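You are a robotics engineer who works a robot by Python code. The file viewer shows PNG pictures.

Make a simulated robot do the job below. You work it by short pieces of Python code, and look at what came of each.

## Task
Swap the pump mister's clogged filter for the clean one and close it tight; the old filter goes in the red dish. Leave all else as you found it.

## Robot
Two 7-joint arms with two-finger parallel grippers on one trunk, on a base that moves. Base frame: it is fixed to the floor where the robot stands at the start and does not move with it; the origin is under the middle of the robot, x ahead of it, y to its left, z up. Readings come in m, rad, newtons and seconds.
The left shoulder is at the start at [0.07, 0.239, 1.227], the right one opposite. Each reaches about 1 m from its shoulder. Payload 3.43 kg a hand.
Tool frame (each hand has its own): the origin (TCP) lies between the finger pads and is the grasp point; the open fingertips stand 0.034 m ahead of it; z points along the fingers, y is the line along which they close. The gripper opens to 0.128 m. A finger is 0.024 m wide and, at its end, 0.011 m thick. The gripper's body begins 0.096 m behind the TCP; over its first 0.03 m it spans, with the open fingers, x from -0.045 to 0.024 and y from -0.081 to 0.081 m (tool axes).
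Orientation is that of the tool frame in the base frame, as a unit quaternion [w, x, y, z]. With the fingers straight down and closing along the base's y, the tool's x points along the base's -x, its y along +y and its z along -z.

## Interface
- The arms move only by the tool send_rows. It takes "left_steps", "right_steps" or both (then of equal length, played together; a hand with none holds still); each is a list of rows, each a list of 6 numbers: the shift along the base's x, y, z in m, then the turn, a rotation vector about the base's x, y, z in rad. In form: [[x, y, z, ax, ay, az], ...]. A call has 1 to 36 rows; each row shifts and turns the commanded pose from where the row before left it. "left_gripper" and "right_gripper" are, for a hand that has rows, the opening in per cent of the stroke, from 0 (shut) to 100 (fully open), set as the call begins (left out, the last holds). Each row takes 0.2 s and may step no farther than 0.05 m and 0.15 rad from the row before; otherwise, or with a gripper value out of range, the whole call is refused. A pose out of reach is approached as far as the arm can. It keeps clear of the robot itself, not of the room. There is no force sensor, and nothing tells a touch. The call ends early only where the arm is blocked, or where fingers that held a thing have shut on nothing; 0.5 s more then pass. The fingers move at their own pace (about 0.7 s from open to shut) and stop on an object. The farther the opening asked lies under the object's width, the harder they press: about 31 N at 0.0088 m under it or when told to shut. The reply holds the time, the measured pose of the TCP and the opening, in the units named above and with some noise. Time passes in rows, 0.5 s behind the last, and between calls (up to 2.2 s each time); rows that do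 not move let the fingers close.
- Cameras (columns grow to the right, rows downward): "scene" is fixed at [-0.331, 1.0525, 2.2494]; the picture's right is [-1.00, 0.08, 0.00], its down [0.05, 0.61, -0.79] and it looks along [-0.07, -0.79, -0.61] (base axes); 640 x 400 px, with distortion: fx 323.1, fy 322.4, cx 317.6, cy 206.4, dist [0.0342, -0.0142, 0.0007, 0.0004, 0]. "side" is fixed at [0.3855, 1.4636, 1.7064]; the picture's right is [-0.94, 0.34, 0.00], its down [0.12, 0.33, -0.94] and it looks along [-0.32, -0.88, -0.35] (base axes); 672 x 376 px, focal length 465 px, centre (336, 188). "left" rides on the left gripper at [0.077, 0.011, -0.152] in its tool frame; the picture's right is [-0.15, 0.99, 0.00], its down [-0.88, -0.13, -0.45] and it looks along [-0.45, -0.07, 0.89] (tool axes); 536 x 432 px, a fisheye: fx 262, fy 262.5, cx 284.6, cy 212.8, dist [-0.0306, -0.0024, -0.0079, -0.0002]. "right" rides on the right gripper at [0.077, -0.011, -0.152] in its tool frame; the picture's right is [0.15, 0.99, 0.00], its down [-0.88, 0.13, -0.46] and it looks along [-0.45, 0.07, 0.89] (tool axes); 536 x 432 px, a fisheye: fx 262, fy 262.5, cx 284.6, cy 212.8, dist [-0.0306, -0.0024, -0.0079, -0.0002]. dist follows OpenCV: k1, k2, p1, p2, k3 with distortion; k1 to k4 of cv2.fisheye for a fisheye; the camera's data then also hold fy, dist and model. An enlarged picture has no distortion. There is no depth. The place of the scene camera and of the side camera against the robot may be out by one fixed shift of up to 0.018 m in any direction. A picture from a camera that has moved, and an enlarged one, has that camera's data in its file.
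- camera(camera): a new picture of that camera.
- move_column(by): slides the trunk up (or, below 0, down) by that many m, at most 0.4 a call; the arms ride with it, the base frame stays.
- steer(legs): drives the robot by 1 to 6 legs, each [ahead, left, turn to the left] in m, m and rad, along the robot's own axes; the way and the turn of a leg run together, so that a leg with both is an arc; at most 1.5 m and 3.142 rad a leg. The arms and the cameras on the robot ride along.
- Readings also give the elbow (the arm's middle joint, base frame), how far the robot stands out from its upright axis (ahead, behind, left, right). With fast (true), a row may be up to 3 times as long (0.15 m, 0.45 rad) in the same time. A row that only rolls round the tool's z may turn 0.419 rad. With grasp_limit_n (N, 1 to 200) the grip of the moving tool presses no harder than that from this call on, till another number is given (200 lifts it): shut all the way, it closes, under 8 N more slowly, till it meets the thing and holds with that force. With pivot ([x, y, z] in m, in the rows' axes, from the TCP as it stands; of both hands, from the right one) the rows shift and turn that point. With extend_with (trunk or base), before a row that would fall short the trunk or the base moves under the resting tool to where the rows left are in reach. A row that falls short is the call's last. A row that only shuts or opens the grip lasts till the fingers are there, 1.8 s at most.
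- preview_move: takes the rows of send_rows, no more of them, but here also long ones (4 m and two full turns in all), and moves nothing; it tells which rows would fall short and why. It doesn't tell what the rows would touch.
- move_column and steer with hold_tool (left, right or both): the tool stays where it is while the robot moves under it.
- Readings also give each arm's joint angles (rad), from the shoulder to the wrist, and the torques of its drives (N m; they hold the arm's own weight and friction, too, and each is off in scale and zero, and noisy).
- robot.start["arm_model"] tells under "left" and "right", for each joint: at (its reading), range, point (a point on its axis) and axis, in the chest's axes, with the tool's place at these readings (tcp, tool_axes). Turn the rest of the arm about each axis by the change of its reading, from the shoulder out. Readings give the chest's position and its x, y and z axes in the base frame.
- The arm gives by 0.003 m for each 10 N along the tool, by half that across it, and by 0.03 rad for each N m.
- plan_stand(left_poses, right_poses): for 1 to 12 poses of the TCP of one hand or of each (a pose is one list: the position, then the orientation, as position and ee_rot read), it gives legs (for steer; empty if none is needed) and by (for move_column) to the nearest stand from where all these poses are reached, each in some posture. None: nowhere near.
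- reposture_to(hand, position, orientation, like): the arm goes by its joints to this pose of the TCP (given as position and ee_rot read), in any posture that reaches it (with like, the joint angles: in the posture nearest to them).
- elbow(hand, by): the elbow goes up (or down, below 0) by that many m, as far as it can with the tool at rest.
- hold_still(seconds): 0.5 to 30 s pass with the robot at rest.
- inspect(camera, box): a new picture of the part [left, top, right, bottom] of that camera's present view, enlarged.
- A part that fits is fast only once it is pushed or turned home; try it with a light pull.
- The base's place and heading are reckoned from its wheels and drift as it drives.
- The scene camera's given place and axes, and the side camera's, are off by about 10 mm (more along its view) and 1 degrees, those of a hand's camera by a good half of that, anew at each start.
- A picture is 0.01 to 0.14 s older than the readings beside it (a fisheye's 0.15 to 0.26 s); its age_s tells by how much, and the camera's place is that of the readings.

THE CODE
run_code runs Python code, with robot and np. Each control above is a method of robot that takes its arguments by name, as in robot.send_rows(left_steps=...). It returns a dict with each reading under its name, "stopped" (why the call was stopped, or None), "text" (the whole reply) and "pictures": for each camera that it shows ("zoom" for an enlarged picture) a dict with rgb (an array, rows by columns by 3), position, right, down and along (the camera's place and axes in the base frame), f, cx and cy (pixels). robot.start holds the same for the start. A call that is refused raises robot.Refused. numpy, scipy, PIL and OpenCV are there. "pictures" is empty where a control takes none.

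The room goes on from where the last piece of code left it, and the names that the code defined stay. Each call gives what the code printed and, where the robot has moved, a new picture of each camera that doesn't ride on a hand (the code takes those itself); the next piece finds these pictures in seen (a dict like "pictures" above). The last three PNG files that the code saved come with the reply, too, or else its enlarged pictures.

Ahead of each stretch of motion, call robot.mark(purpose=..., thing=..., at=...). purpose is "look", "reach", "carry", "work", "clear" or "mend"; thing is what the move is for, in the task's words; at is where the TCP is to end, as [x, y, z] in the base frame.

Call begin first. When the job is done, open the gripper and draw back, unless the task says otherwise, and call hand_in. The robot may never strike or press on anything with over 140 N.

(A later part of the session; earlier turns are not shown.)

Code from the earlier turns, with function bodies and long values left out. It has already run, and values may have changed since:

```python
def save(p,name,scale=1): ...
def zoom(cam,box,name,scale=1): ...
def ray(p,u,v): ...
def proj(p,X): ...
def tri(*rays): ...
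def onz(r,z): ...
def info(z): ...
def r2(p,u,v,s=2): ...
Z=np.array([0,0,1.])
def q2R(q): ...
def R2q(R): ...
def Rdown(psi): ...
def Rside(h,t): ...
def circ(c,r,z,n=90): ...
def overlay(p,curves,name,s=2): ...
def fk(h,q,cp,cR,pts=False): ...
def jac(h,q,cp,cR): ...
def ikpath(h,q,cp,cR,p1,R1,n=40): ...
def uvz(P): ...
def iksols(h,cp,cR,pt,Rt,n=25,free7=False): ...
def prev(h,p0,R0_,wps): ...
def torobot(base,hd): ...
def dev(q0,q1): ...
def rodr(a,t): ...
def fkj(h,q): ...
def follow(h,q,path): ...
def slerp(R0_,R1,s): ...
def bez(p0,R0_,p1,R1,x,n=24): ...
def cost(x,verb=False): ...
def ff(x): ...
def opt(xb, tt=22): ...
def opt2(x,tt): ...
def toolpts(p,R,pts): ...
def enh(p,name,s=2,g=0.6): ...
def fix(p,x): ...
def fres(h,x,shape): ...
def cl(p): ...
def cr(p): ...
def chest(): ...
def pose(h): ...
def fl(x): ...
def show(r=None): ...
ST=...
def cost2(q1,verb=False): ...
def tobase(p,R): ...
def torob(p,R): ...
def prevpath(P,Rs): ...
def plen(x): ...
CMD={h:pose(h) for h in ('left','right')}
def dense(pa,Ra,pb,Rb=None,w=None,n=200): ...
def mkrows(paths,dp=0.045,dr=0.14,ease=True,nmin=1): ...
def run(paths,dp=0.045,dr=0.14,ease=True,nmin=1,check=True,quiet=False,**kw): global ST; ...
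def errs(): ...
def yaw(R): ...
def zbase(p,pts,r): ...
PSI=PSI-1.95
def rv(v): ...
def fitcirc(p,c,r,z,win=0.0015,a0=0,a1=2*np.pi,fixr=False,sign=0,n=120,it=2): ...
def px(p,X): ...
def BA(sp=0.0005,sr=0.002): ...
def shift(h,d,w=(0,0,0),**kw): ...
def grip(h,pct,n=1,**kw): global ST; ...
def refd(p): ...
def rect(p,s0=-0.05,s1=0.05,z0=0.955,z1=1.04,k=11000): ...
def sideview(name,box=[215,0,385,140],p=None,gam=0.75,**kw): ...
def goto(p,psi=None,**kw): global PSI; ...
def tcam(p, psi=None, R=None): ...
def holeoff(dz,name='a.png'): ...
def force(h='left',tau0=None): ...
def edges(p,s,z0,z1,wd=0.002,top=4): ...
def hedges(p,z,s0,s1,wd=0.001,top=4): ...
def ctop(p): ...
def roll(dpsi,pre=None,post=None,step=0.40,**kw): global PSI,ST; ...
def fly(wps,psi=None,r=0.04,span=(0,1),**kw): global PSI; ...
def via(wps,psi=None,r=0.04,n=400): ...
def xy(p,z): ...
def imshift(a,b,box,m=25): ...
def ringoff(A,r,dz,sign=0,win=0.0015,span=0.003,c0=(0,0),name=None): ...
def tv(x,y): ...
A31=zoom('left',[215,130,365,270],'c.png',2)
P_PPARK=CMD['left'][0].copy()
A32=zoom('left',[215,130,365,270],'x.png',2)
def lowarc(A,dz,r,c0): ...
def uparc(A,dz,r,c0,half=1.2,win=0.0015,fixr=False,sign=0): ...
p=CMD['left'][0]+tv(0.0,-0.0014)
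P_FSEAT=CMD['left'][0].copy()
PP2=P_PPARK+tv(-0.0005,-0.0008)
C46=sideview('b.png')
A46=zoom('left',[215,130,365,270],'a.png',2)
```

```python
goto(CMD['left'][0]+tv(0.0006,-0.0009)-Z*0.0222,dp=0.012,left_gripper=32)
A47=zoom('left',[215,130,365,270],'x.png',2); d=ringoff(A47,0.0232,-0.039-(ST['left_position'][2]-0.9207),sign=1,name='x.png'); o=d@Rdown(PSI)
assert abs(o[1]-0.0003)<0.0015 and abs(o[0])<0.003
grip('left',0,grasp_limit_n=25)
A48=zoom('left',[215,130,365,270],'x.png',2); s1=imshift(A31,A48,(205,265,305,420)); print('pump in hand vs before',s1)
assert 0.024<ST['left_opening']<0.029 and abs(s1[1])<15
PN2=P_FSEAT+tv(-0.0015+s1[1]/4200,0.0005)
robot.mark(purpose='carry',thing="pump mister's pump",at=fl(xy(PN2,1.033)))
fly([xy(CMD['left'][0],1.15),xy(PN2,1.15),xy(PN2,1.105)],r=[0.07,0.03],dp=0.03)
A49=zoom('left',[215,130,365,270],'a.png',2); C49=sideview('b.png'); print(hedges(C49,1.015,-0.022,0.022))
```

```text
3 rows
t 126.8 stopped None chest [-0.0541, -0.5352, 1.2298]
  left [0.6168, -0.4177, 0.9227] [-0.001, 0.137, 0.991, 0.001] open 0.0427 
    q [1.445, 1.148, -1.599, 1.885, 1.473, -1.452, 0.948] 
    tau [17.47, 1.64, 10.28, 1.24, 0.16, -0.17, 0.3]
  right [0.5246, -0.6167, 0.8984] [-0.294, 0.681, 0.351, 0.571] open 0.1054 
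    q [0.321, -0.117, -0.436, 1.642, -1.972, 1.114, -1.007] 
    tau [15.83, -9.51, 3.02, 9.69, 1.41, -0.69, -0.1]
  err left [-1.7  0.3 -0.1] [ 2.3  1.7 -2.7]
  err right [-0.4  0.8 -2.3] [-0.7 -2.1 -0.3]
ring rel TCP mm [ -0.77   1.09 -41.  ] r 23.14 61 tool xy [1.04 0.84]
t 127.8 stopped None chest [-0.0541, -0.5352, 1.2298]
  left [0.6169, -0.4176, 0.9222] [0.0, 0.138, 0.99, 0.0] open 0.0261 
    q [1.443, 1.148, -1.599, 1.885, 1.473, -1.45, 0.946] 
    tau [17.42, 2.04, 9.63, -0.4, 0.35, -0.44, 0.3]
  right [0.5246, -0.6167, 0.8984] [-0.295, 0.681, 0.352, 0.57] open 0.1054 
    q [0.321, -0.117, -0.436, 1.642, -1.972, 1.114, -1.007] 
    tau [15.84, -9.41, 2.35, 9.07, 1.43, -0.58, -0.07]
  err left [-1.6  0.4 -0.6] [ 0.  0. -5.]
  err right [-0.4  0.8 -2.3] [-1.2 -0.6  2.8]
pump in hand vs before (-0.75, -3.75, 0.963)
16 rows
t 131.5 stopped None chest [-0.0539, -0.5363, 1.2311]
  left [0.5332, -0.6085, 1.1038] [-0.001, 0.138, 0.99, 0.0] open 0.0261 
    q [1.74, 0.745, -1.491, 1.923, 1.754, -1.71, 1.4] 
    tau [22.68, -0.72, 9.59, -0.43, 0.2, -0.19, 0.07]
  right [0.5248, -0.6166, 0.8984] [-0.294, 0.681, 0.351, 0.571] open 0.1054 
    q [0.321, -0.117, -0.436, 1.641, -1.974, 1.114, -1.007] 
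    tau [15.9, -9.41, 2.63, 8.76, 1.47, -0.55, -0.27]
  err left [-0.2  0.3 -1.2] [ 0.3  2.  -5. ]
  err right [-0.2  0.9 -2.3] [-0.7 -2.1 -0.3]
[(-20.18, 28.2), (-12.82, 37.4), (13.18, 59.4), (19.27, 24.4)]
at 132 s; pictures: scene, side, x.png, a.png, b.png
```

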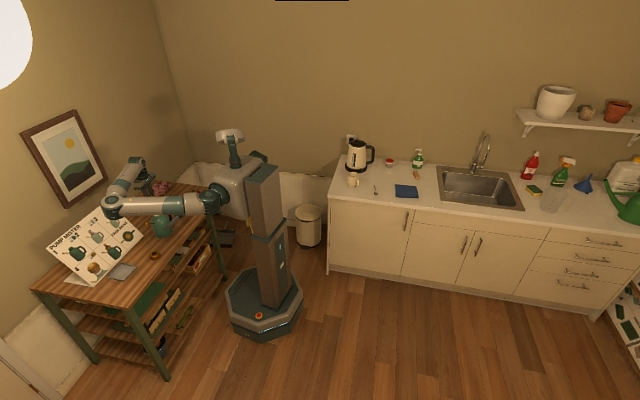

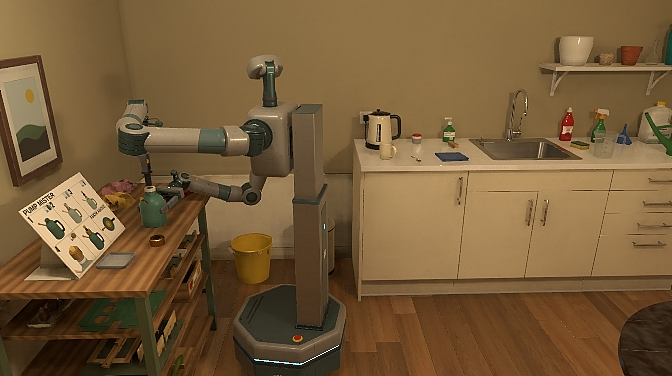

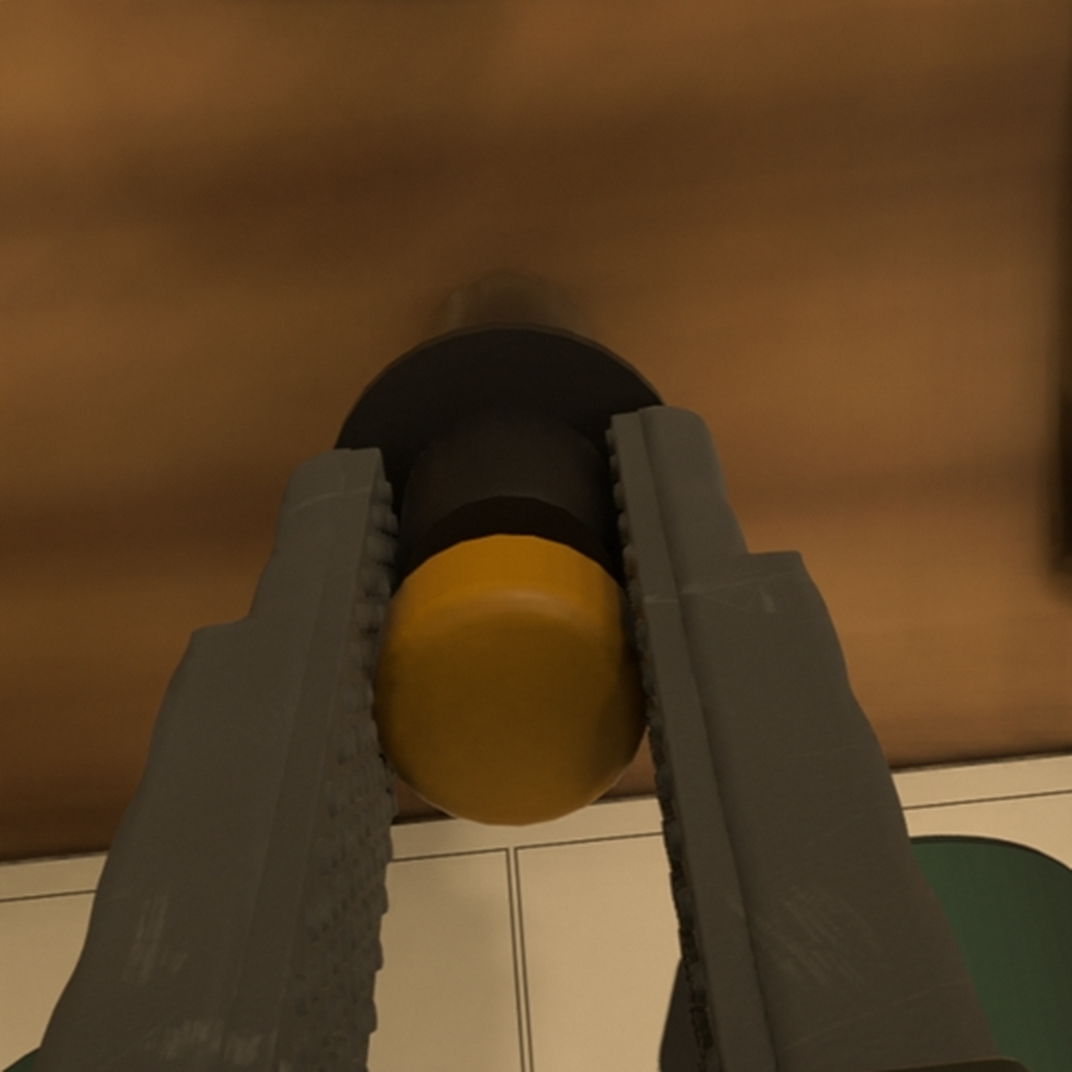

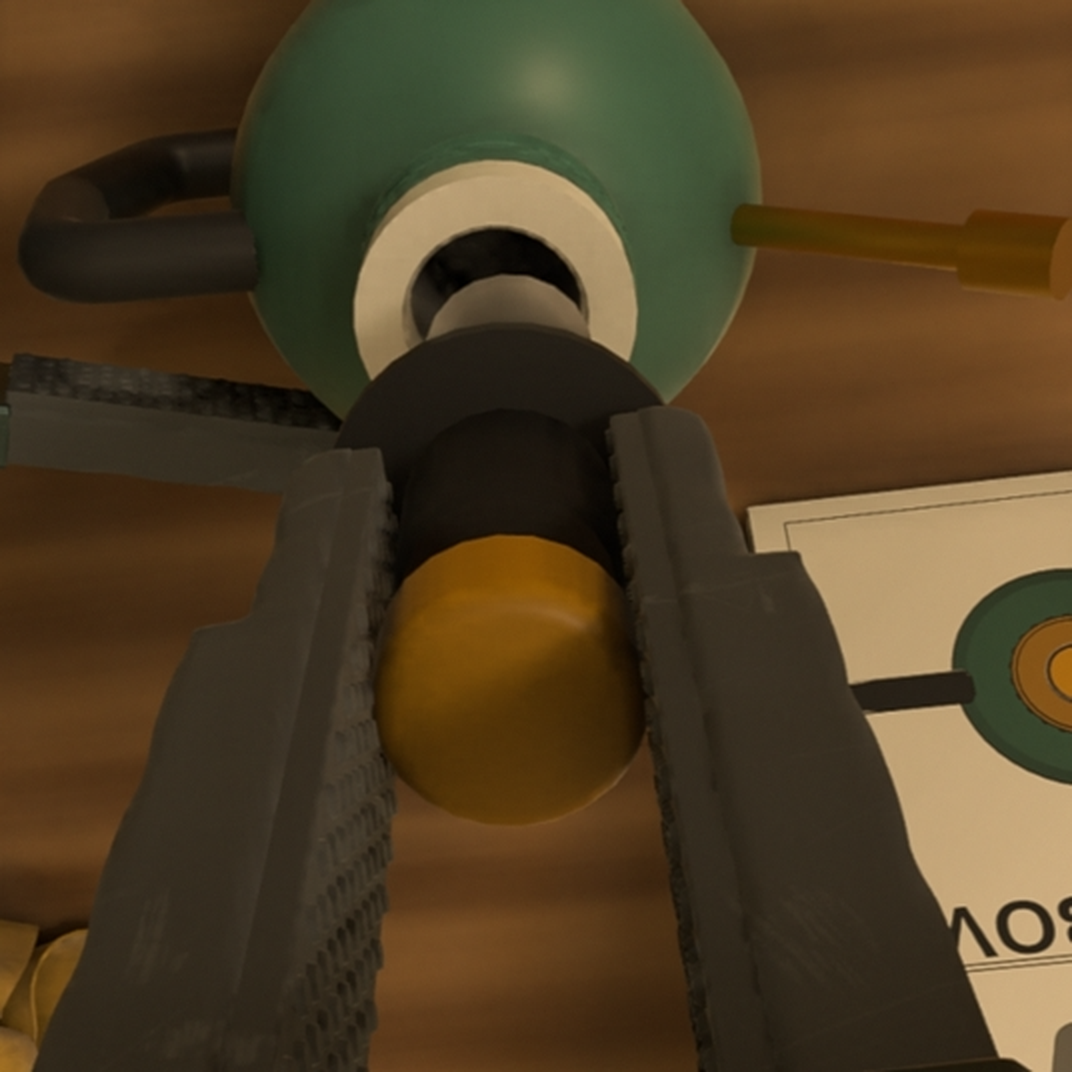

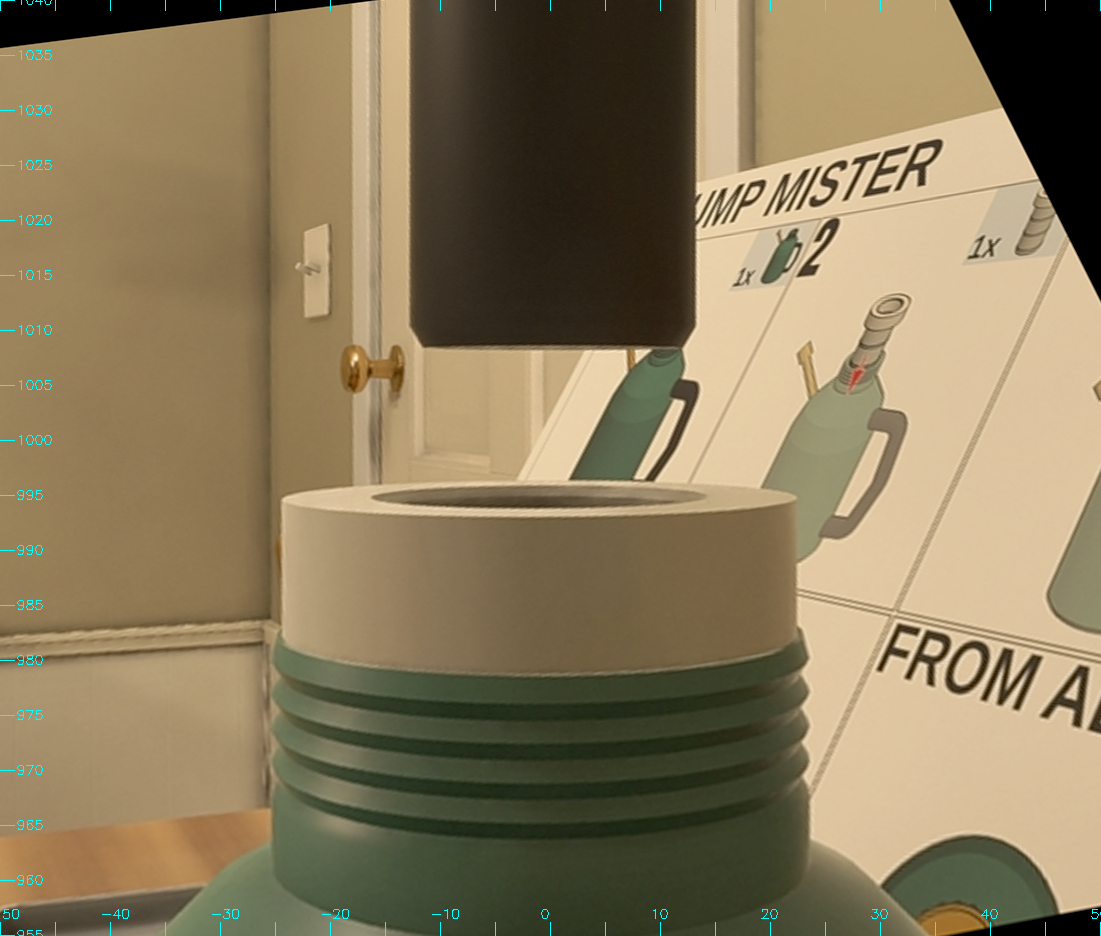

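```python
goto(CMD['left'][0]+tv(0.0017,-0.0017)-Z*0.0095,nmin=3)
A50=zoom('left',[215,130,365,270],'a.png',2); C50=sideview('b.png'); print(hedges(C50,1.012,-0.019,0.017))
```

```text
3 rows
t 132.5 stopped None chest [-0.054, -0.5365, 1.231]
  left [0.5304, -0.6107, 1.0942] [-0.001, 0.138, 0.99, 0.001] open 0.0261 
    q [1.726, 0.742, -1.494, 1.934, 1.742, -1.7, 1.41] 
    tau [22.36, -1.2, 10.21, -0.91, 0.27, -0.21, 0.24]
  right [0.5248, -0.6166, 0.8984] [-0.295, 0.681, 0.352, 0.57] open 0.1054 
    q [0.321, -0.117, -0.436, 1.642, -1.974, 1.112, -1.007] 
    tau [15.52, -8.58, 2.24, 9.34, 1.34, -0.49, -0.12]
  err left [-0.9 -0.7 -1.3] [ 2.3  1.7 -5. ]
  err right [-0.2  0.9 -2.3] [-1.2 -0.6  2.8]
[(-18.0, 18.7), (-15.36, 17.6), (-13.91, 36.8), (12.55, 60.4)]
at 132 s; pictures: scene, side, a.png, b.png
```

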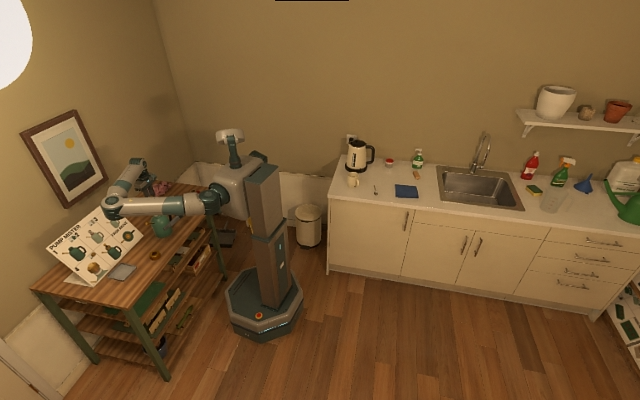

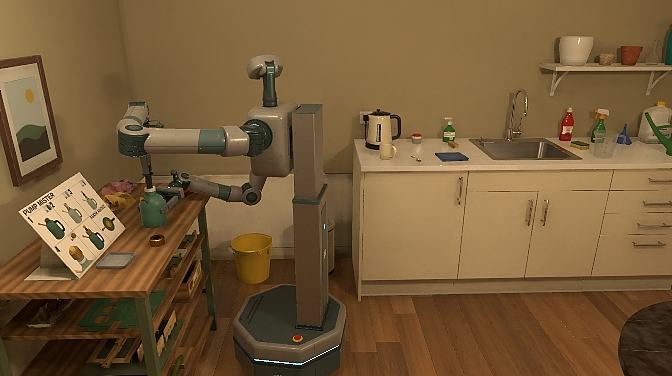

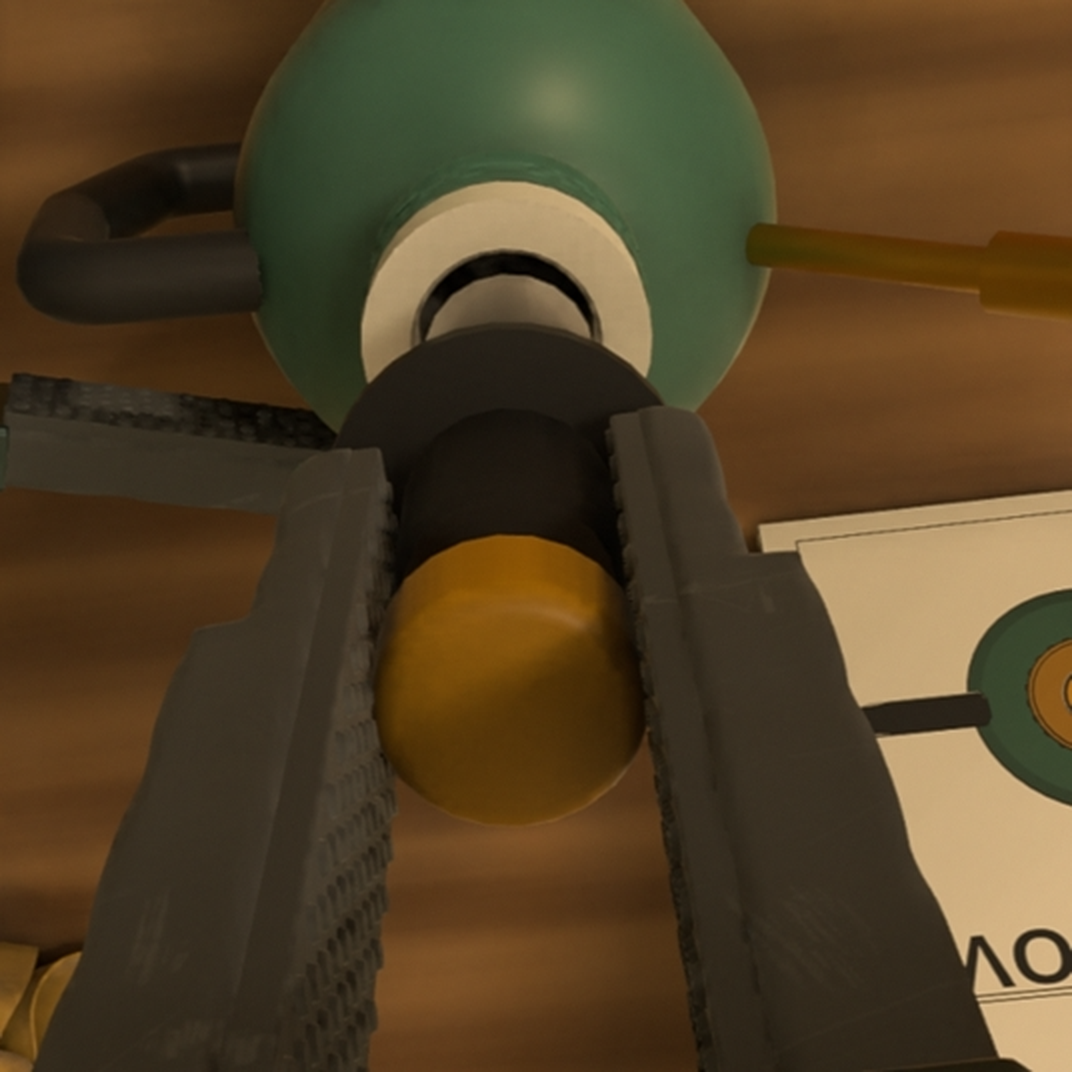

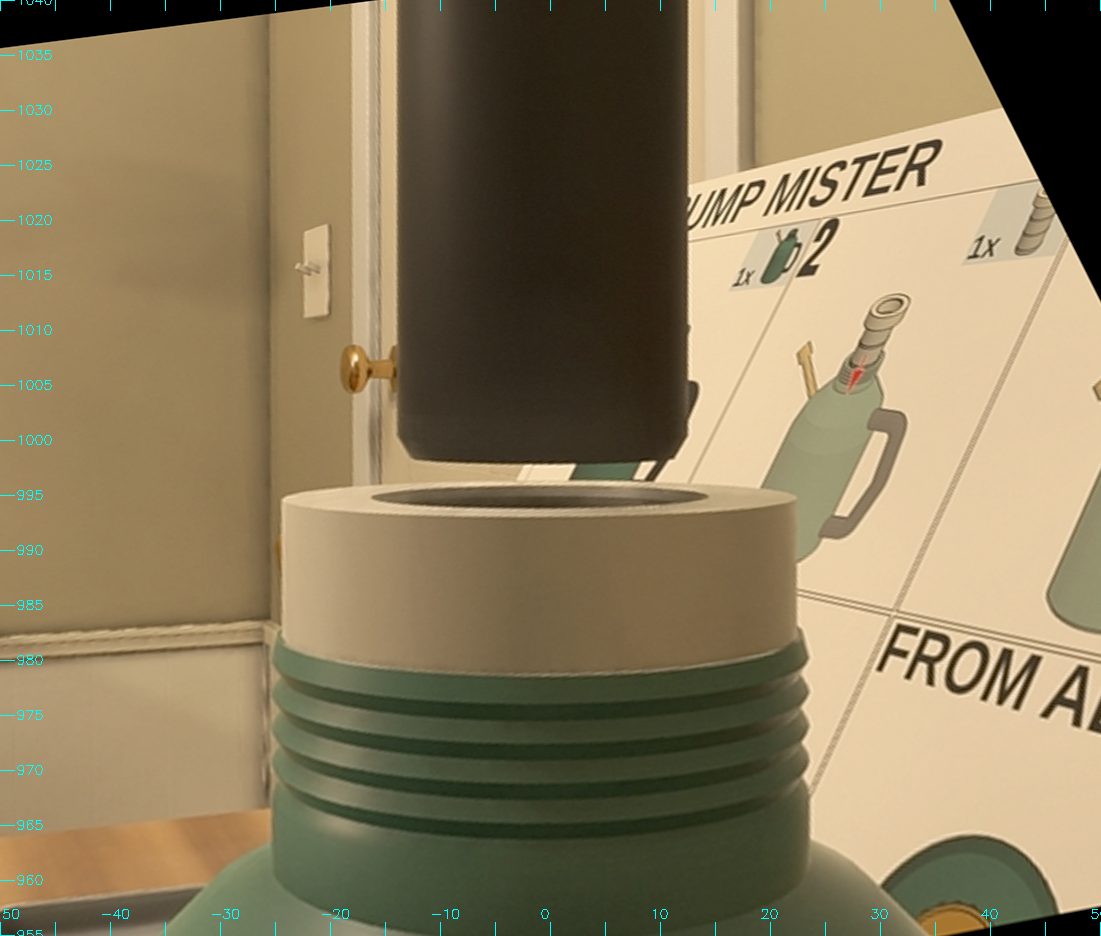

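```python
goto(CMD['left'][0]+tv(0.0005,-0.0009)-Z*0.057,dp=0.009); force()
A51=zoom('left',[215,130,365,270],'a.png',2); C51=sideview('b.png'); print(hedges(C51,0.988,-0.028,0.026))
```

```text
8 rows
t 134.4 stopped None chest [-0.0537, -0.5375, 1.2276]
  left [0.5302, -0.611, 1.0394] [-0.001, 0.138, 0.99, 0.0] open 0.0261 
    q [1.66, 0.75, -1.553, 1.958, 1.66, -1.62, 1.415] 
    tau [23.25, -0.23, 10.28, 0.24, 0.26, -0.29, 0.36]
  right [0.5247, -0.6166, 0.8984] [-0.294, 0.681, 0.351, 0.57] open 0.1054 
    q [0.323, -0.119, -0.436, 1.648, -1.977, 1.115, -0.998] 
    tau [16.54, -9.24, 2.65, 9.41, 1.26, -0.37, 0.07]
  err left [-0.4 -0.3  0.9] [ 0.3  2.  -5. ]
  err right [-0.3  0.9 -2.3] [-1.4 -0.7  0.3]
  force by left [-0.  -0.6  2.7] moment [0.18 0.02 0.1 ]
[(-25.45, 7.1), (-24.64, 4.4), (-23.82, 30.5), (23.09, 34.2)]
at 134 s; pictures: scene, side, a.png, b.png
```

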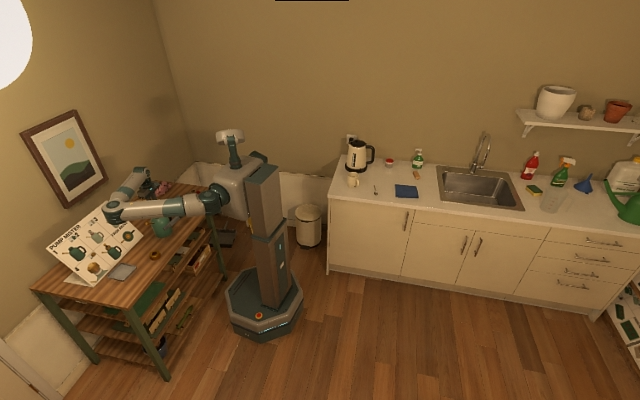

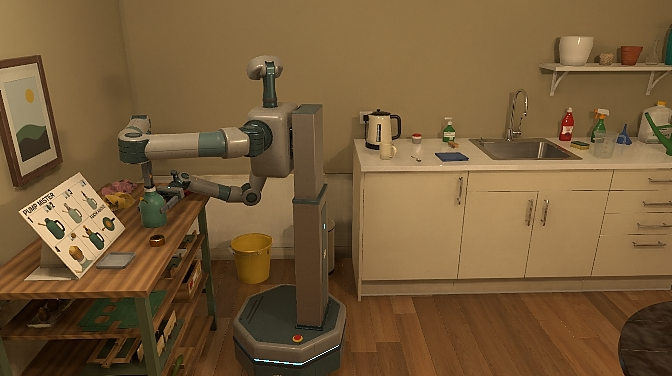

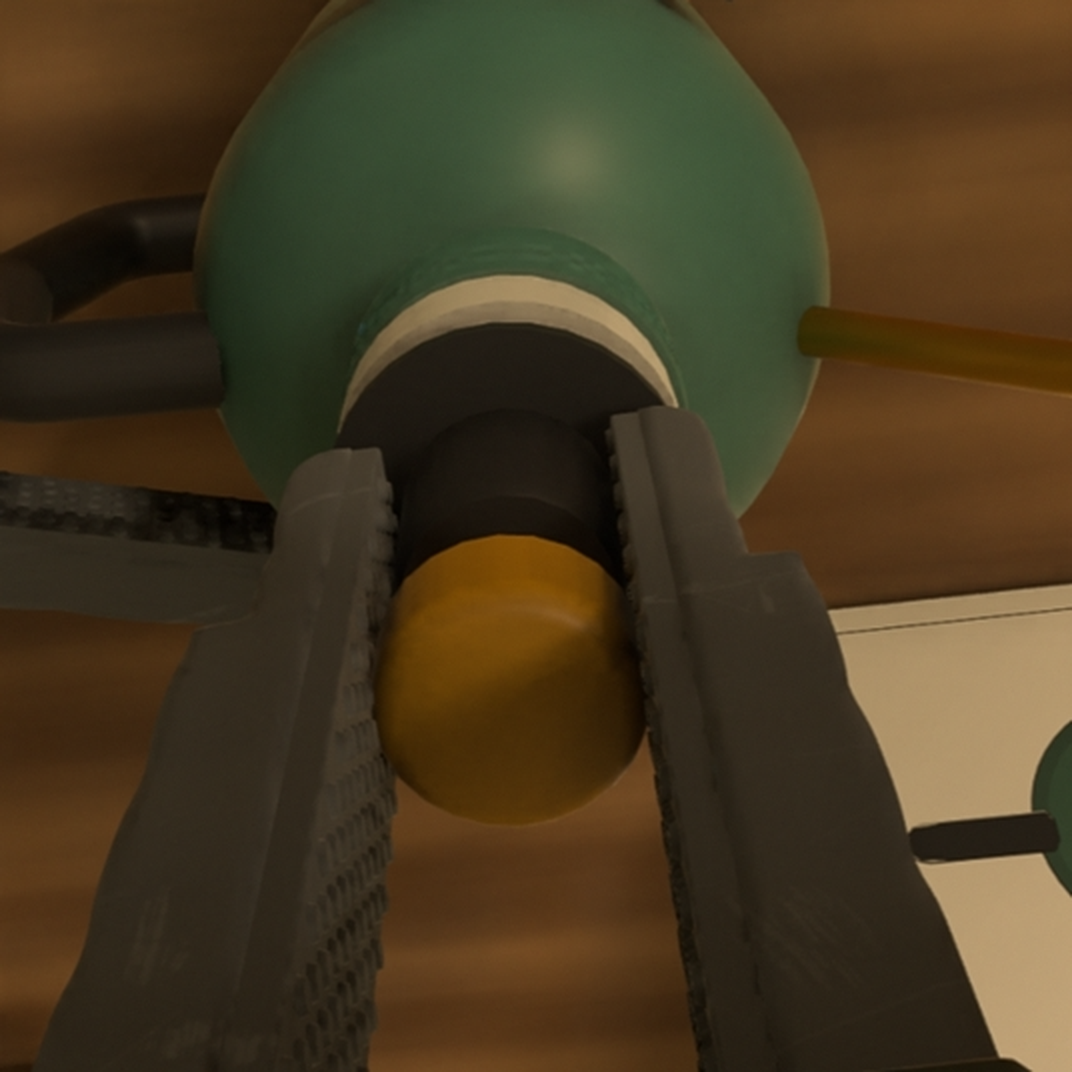

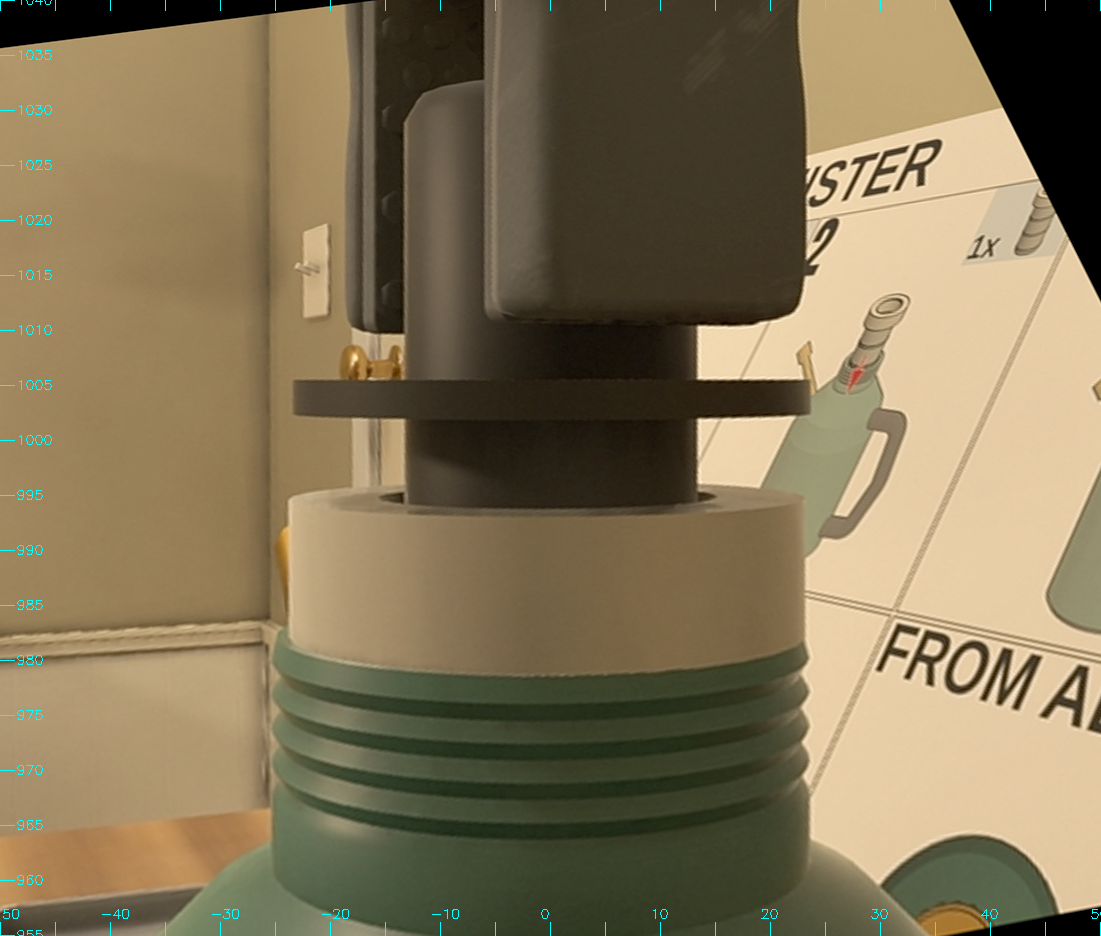

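```python
robot.mark(purpose='work',thing="pump mister's pump",at=fl(CMD['left'][0]-Z*0.008))
p=CMD['left'][0]+tv(0.0009,0.0004)
fly([p-Z*0.003,p-Z*0.009],r=0.001,nmin=5); force()
A52=zoom('left',[215,130,365,270],'a.png',2); C52=sideview('b.png'); print(hedges(C52,0.988,-0.028,0.026),hedges(C52,0.9962,-0.028,0.026,wd=0.0005))
```

```text
5 rows
t 135.5 stopped None chest [-0.0547, -0.537, 1.2286]
  left [0.5291, -0.6106, 1.0338] [-0.002, 0.138, 0.99, -0.001] open 0.0261 
    q [1.649, 0.754, -1.555, 1.965, 1.649, -1.609, 1.417] 
    tau [19.47, 0.29, 7.37, -0.59, -0.11, -0.36, 0.24]
  right [0.5247, -0.6166, 0.8984] [-0.294, 0.681, 0.351, 0.57] open 0.1054 
    q [0.323, -0.119, -0.436, 1.646, -1.976, 1.115, -1.0] 
    tau [16.63, -9.21, 2.47, 9.56, 1.57, -0.26, -0.23]
  err left [-0.7 -0.5  4.3] [-1.4  4.2 -5. ]
  err right [-0.3  0.9 -2.3] [-1.4 -0.7  0.3]
  force by left [ 2.4 -0.5 -5.6] moment [ 0.18  0.19 -0.02]
[(-25.45, 6.2), (-24.64, 4.6), (-24.09, 30.9), (23.18, 31.9)] [(-26.0, 3.1), (-25.45, 7.9), (-25.09, 11.2), (22.64, 19.0)]
at 136 s; pictures: scene, side, a.png, b.png
```

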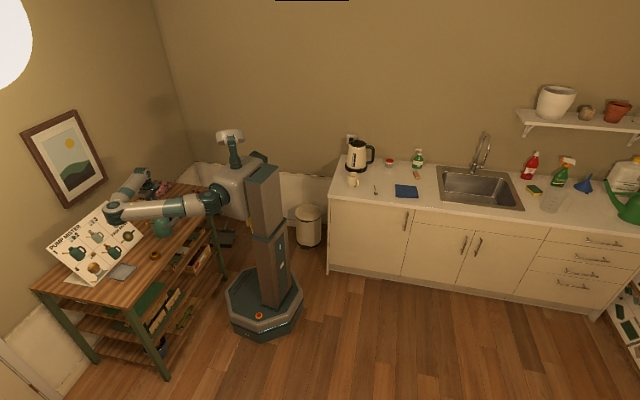

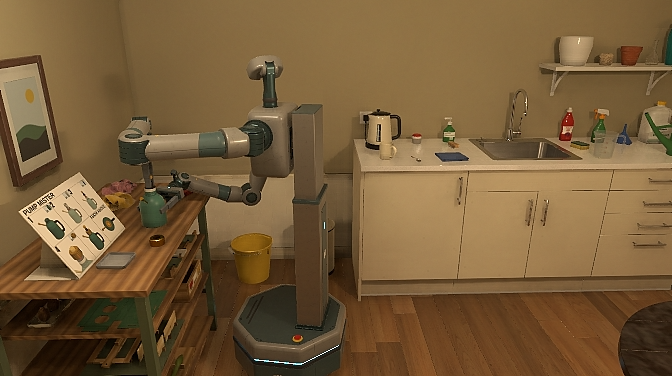

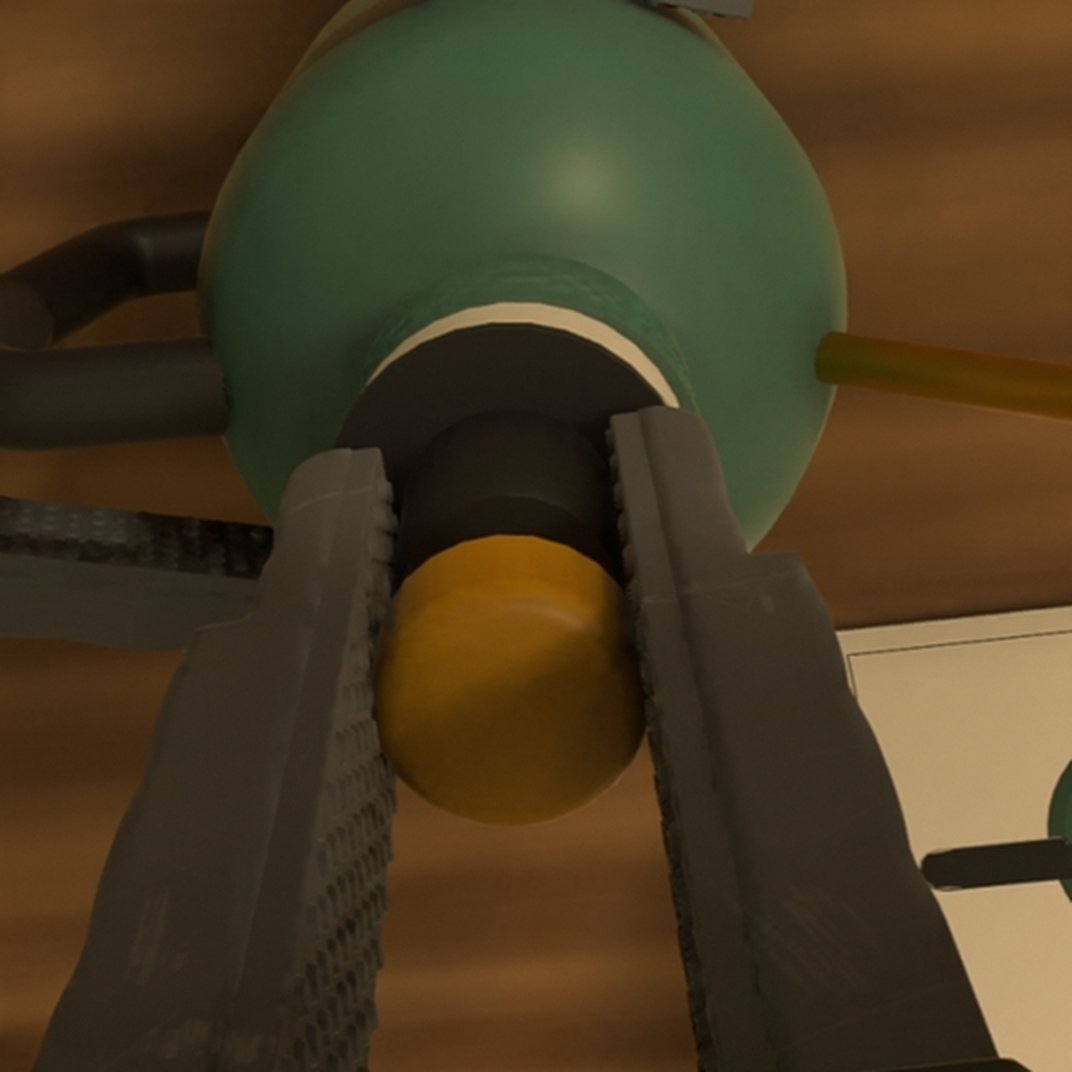

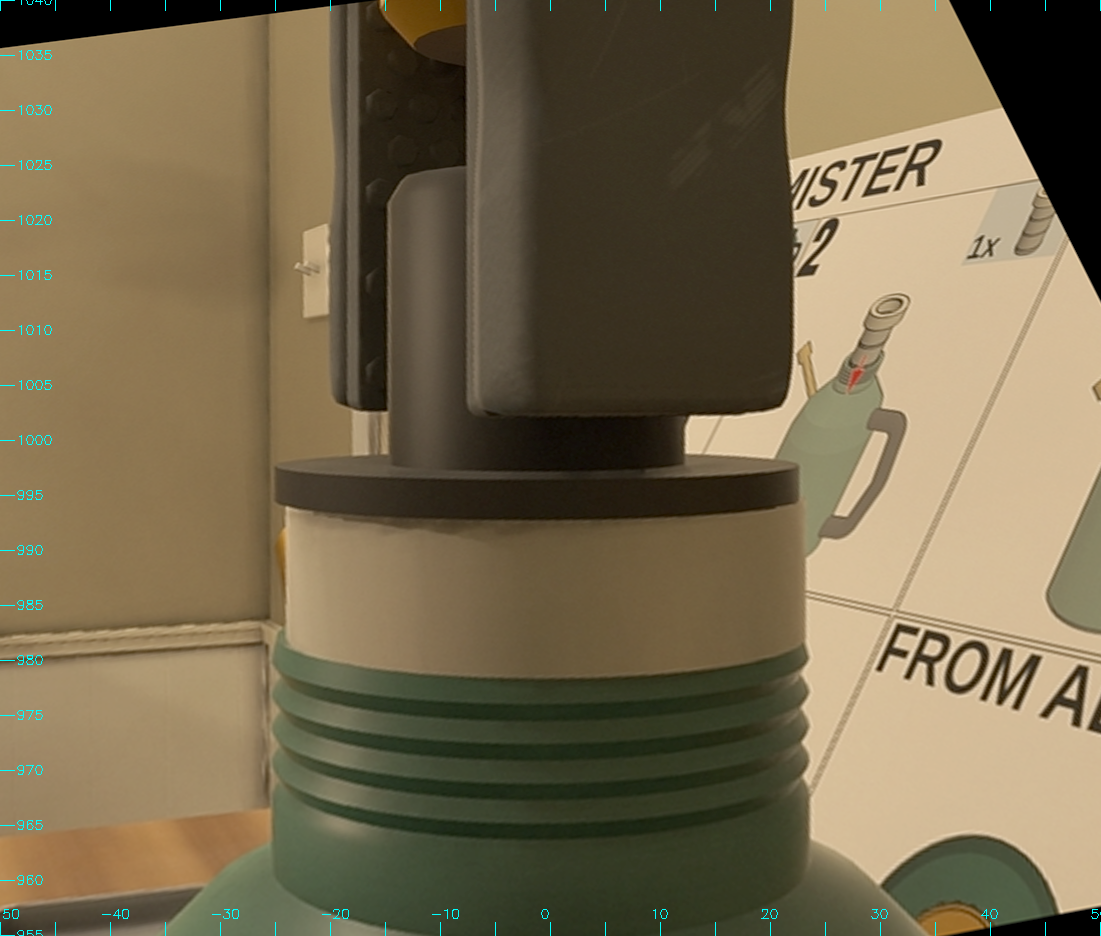

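```python
goto(CMD['left'][0]+tv(-0.0007,0.0015)+Z*0.0025,nmin=2); force()
A53=zoom('left',[215,130,365,270],'a.png',2); C53=sideview('b.png'); print(hedges(C53,0.988,-0.028,0.026),hedges(C53,0.9965,-0.028,0.026,wd=0.0004))
```

```text
2 rows
t 136.1 stopped None chest [-0.0548, -0.537, 1.2284]
  left [0.53, -0.6101, 1.0326] [-0.002, 0.139, 0.99, -0.001] open 0.0261 
    q [1.648, 0.754, -1.555, 1.962, 1.649, -1.609, 1.412] 
    tau [20.73, 0.62, 8.1, -0.45, -0.13, -0.58, 0.25]
  right [0.5247, -0.6166, 0.8984] [-0.294, 0.681, 0.351, 0.57] open 0.1054 
    q [0.323, -0.119, -0.436, 1.644, -1.976, 1.115, -1.0] 
    tau [16.16, -8.97, 2.74, 10.26, 1.46, -0.23, -0.05]
  err left [-0.9 -1.3  0.6] [-1.4  4.2 -7. ]
  err right [-0.3  0.9 -2.3] [-1.4 -0.7  0.3]
  force by left [ 2.2  0.4 -3. ] moment [ 0.18  0.12 -0.01]
[(-25.36, 7.4), (-24.64, 5.1), (-24.09, 34.8), (23.18, 36.2)] [(-25.45, 10.3), (-24.91, 12.5), (22.09, 5.1), (22.73, 22.1)]
at 136 s; pictures: scene, side, a.png, b.png
```

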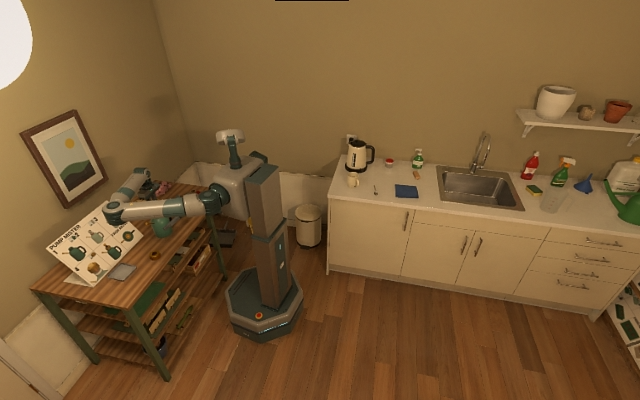

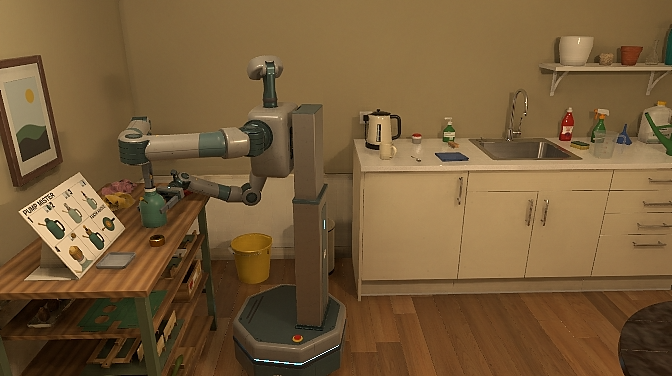

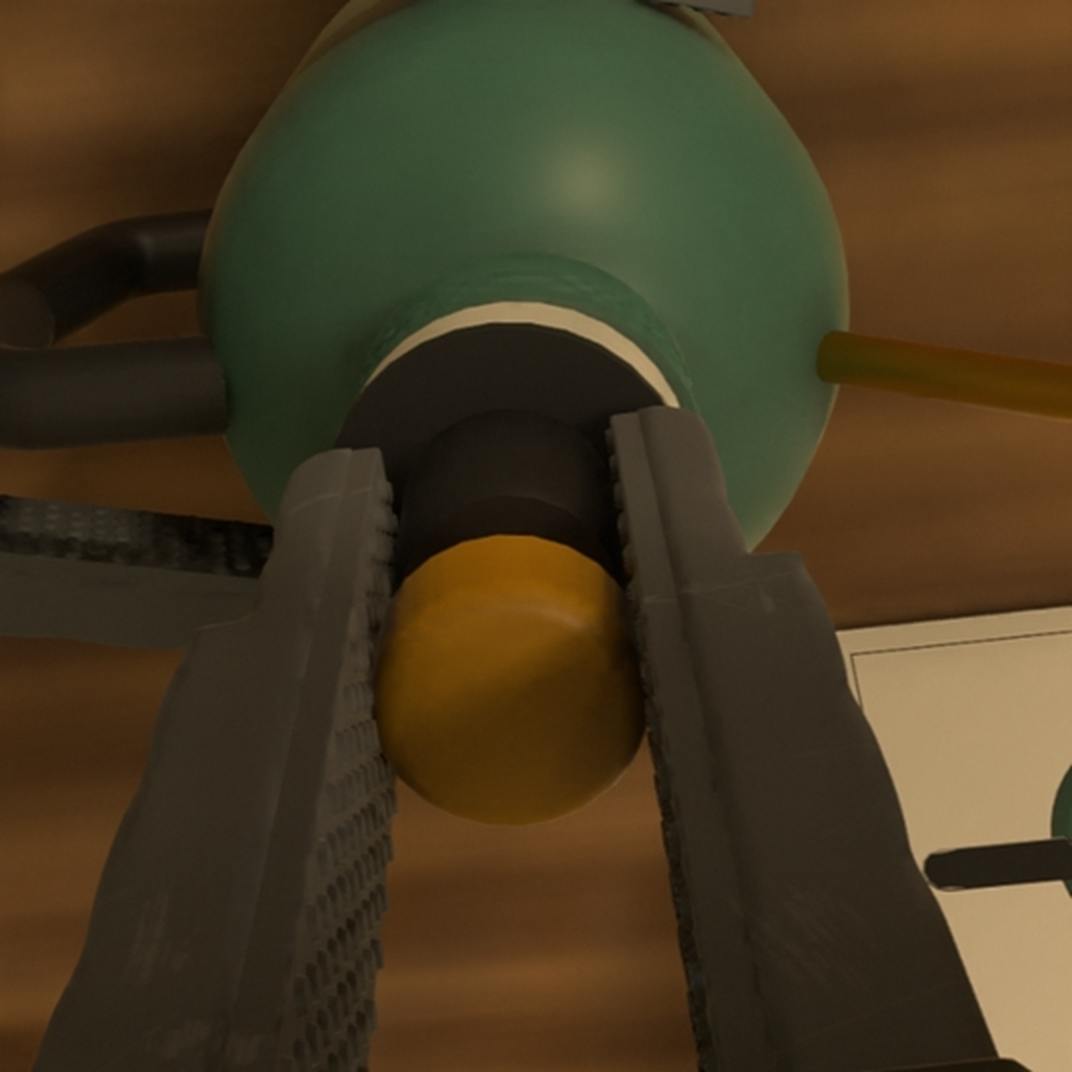

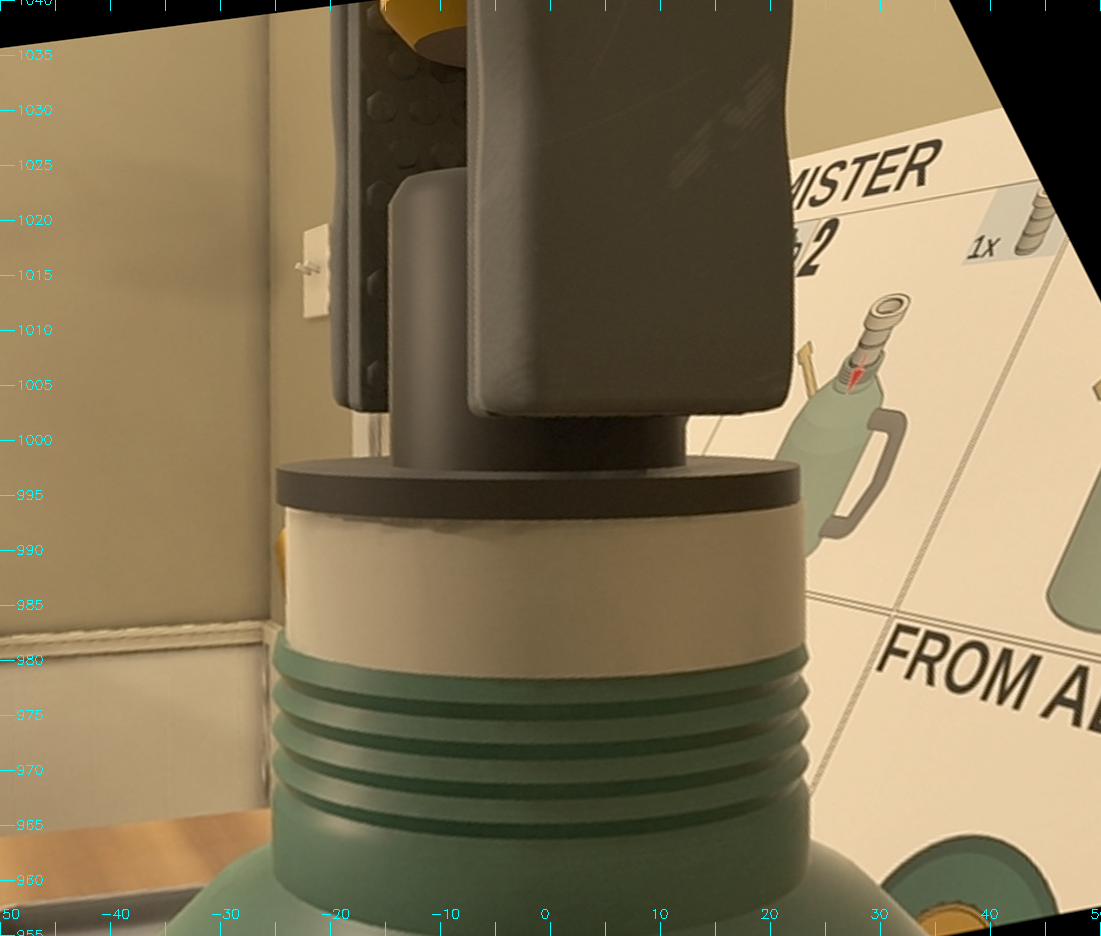

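```python
goto(CMD['left'][0]+tv(-0.0002,0.0008)+Z*0.0017,nmin=2); force()
A54=zoom('left',[215,130,365,270],'a.png',2); C54=sideview('b.png'); print(hedges(C54,0.988,-0.028,0.026),hedges(C54,0.9968,-0.028,0.026,wd=0.0004))
```

```text
2 rows
t 137.3 stopped None chest [-0.0543, -0.537, 1.2284]
  left [0.5308, -0.6089, 1.0351] [-0.002, 0.138, 0.99, -0.001] open 0.0261 
    q [1.649, 0.757, -1.555, 1.963, 1.649, -1.613, 1.412] 
    tau [20.99, -1.47, 9.46, -0.18, 0.23, -0.16, 0.35]
  right [0.5247, -0.6166, 0.8984] [-0.295, 0.681, 0.352, 0.57] open 0.1054 
    q [0.323, -0.119, -0.436, 1.646, -1.977, 1.115, -0.998] 
    tau [16.28, -8.66, 2.86, 9.61, 1.64, -0.55, -0.21]
  err left [-0.5 -0.8  1.4] [-1.4  4.2 -5. ]
  err right [-0.3  0.9 -2.3] [-1.2 -0.6  2.8]
  force by left [ 0.3 -2.1 -0.8] moment [0.39 0.08 0.09]
[(-25.36, 7.3), (-24.64, 5.2), (-24.09, 33.2), (23.09, 34.8)] [(-25.45, 9.8), (-24.09, 14.5), (21.91, 5.4), (22.45, 21.0)]
at 137 s; pictures: scene, side, a.png, b.png
```

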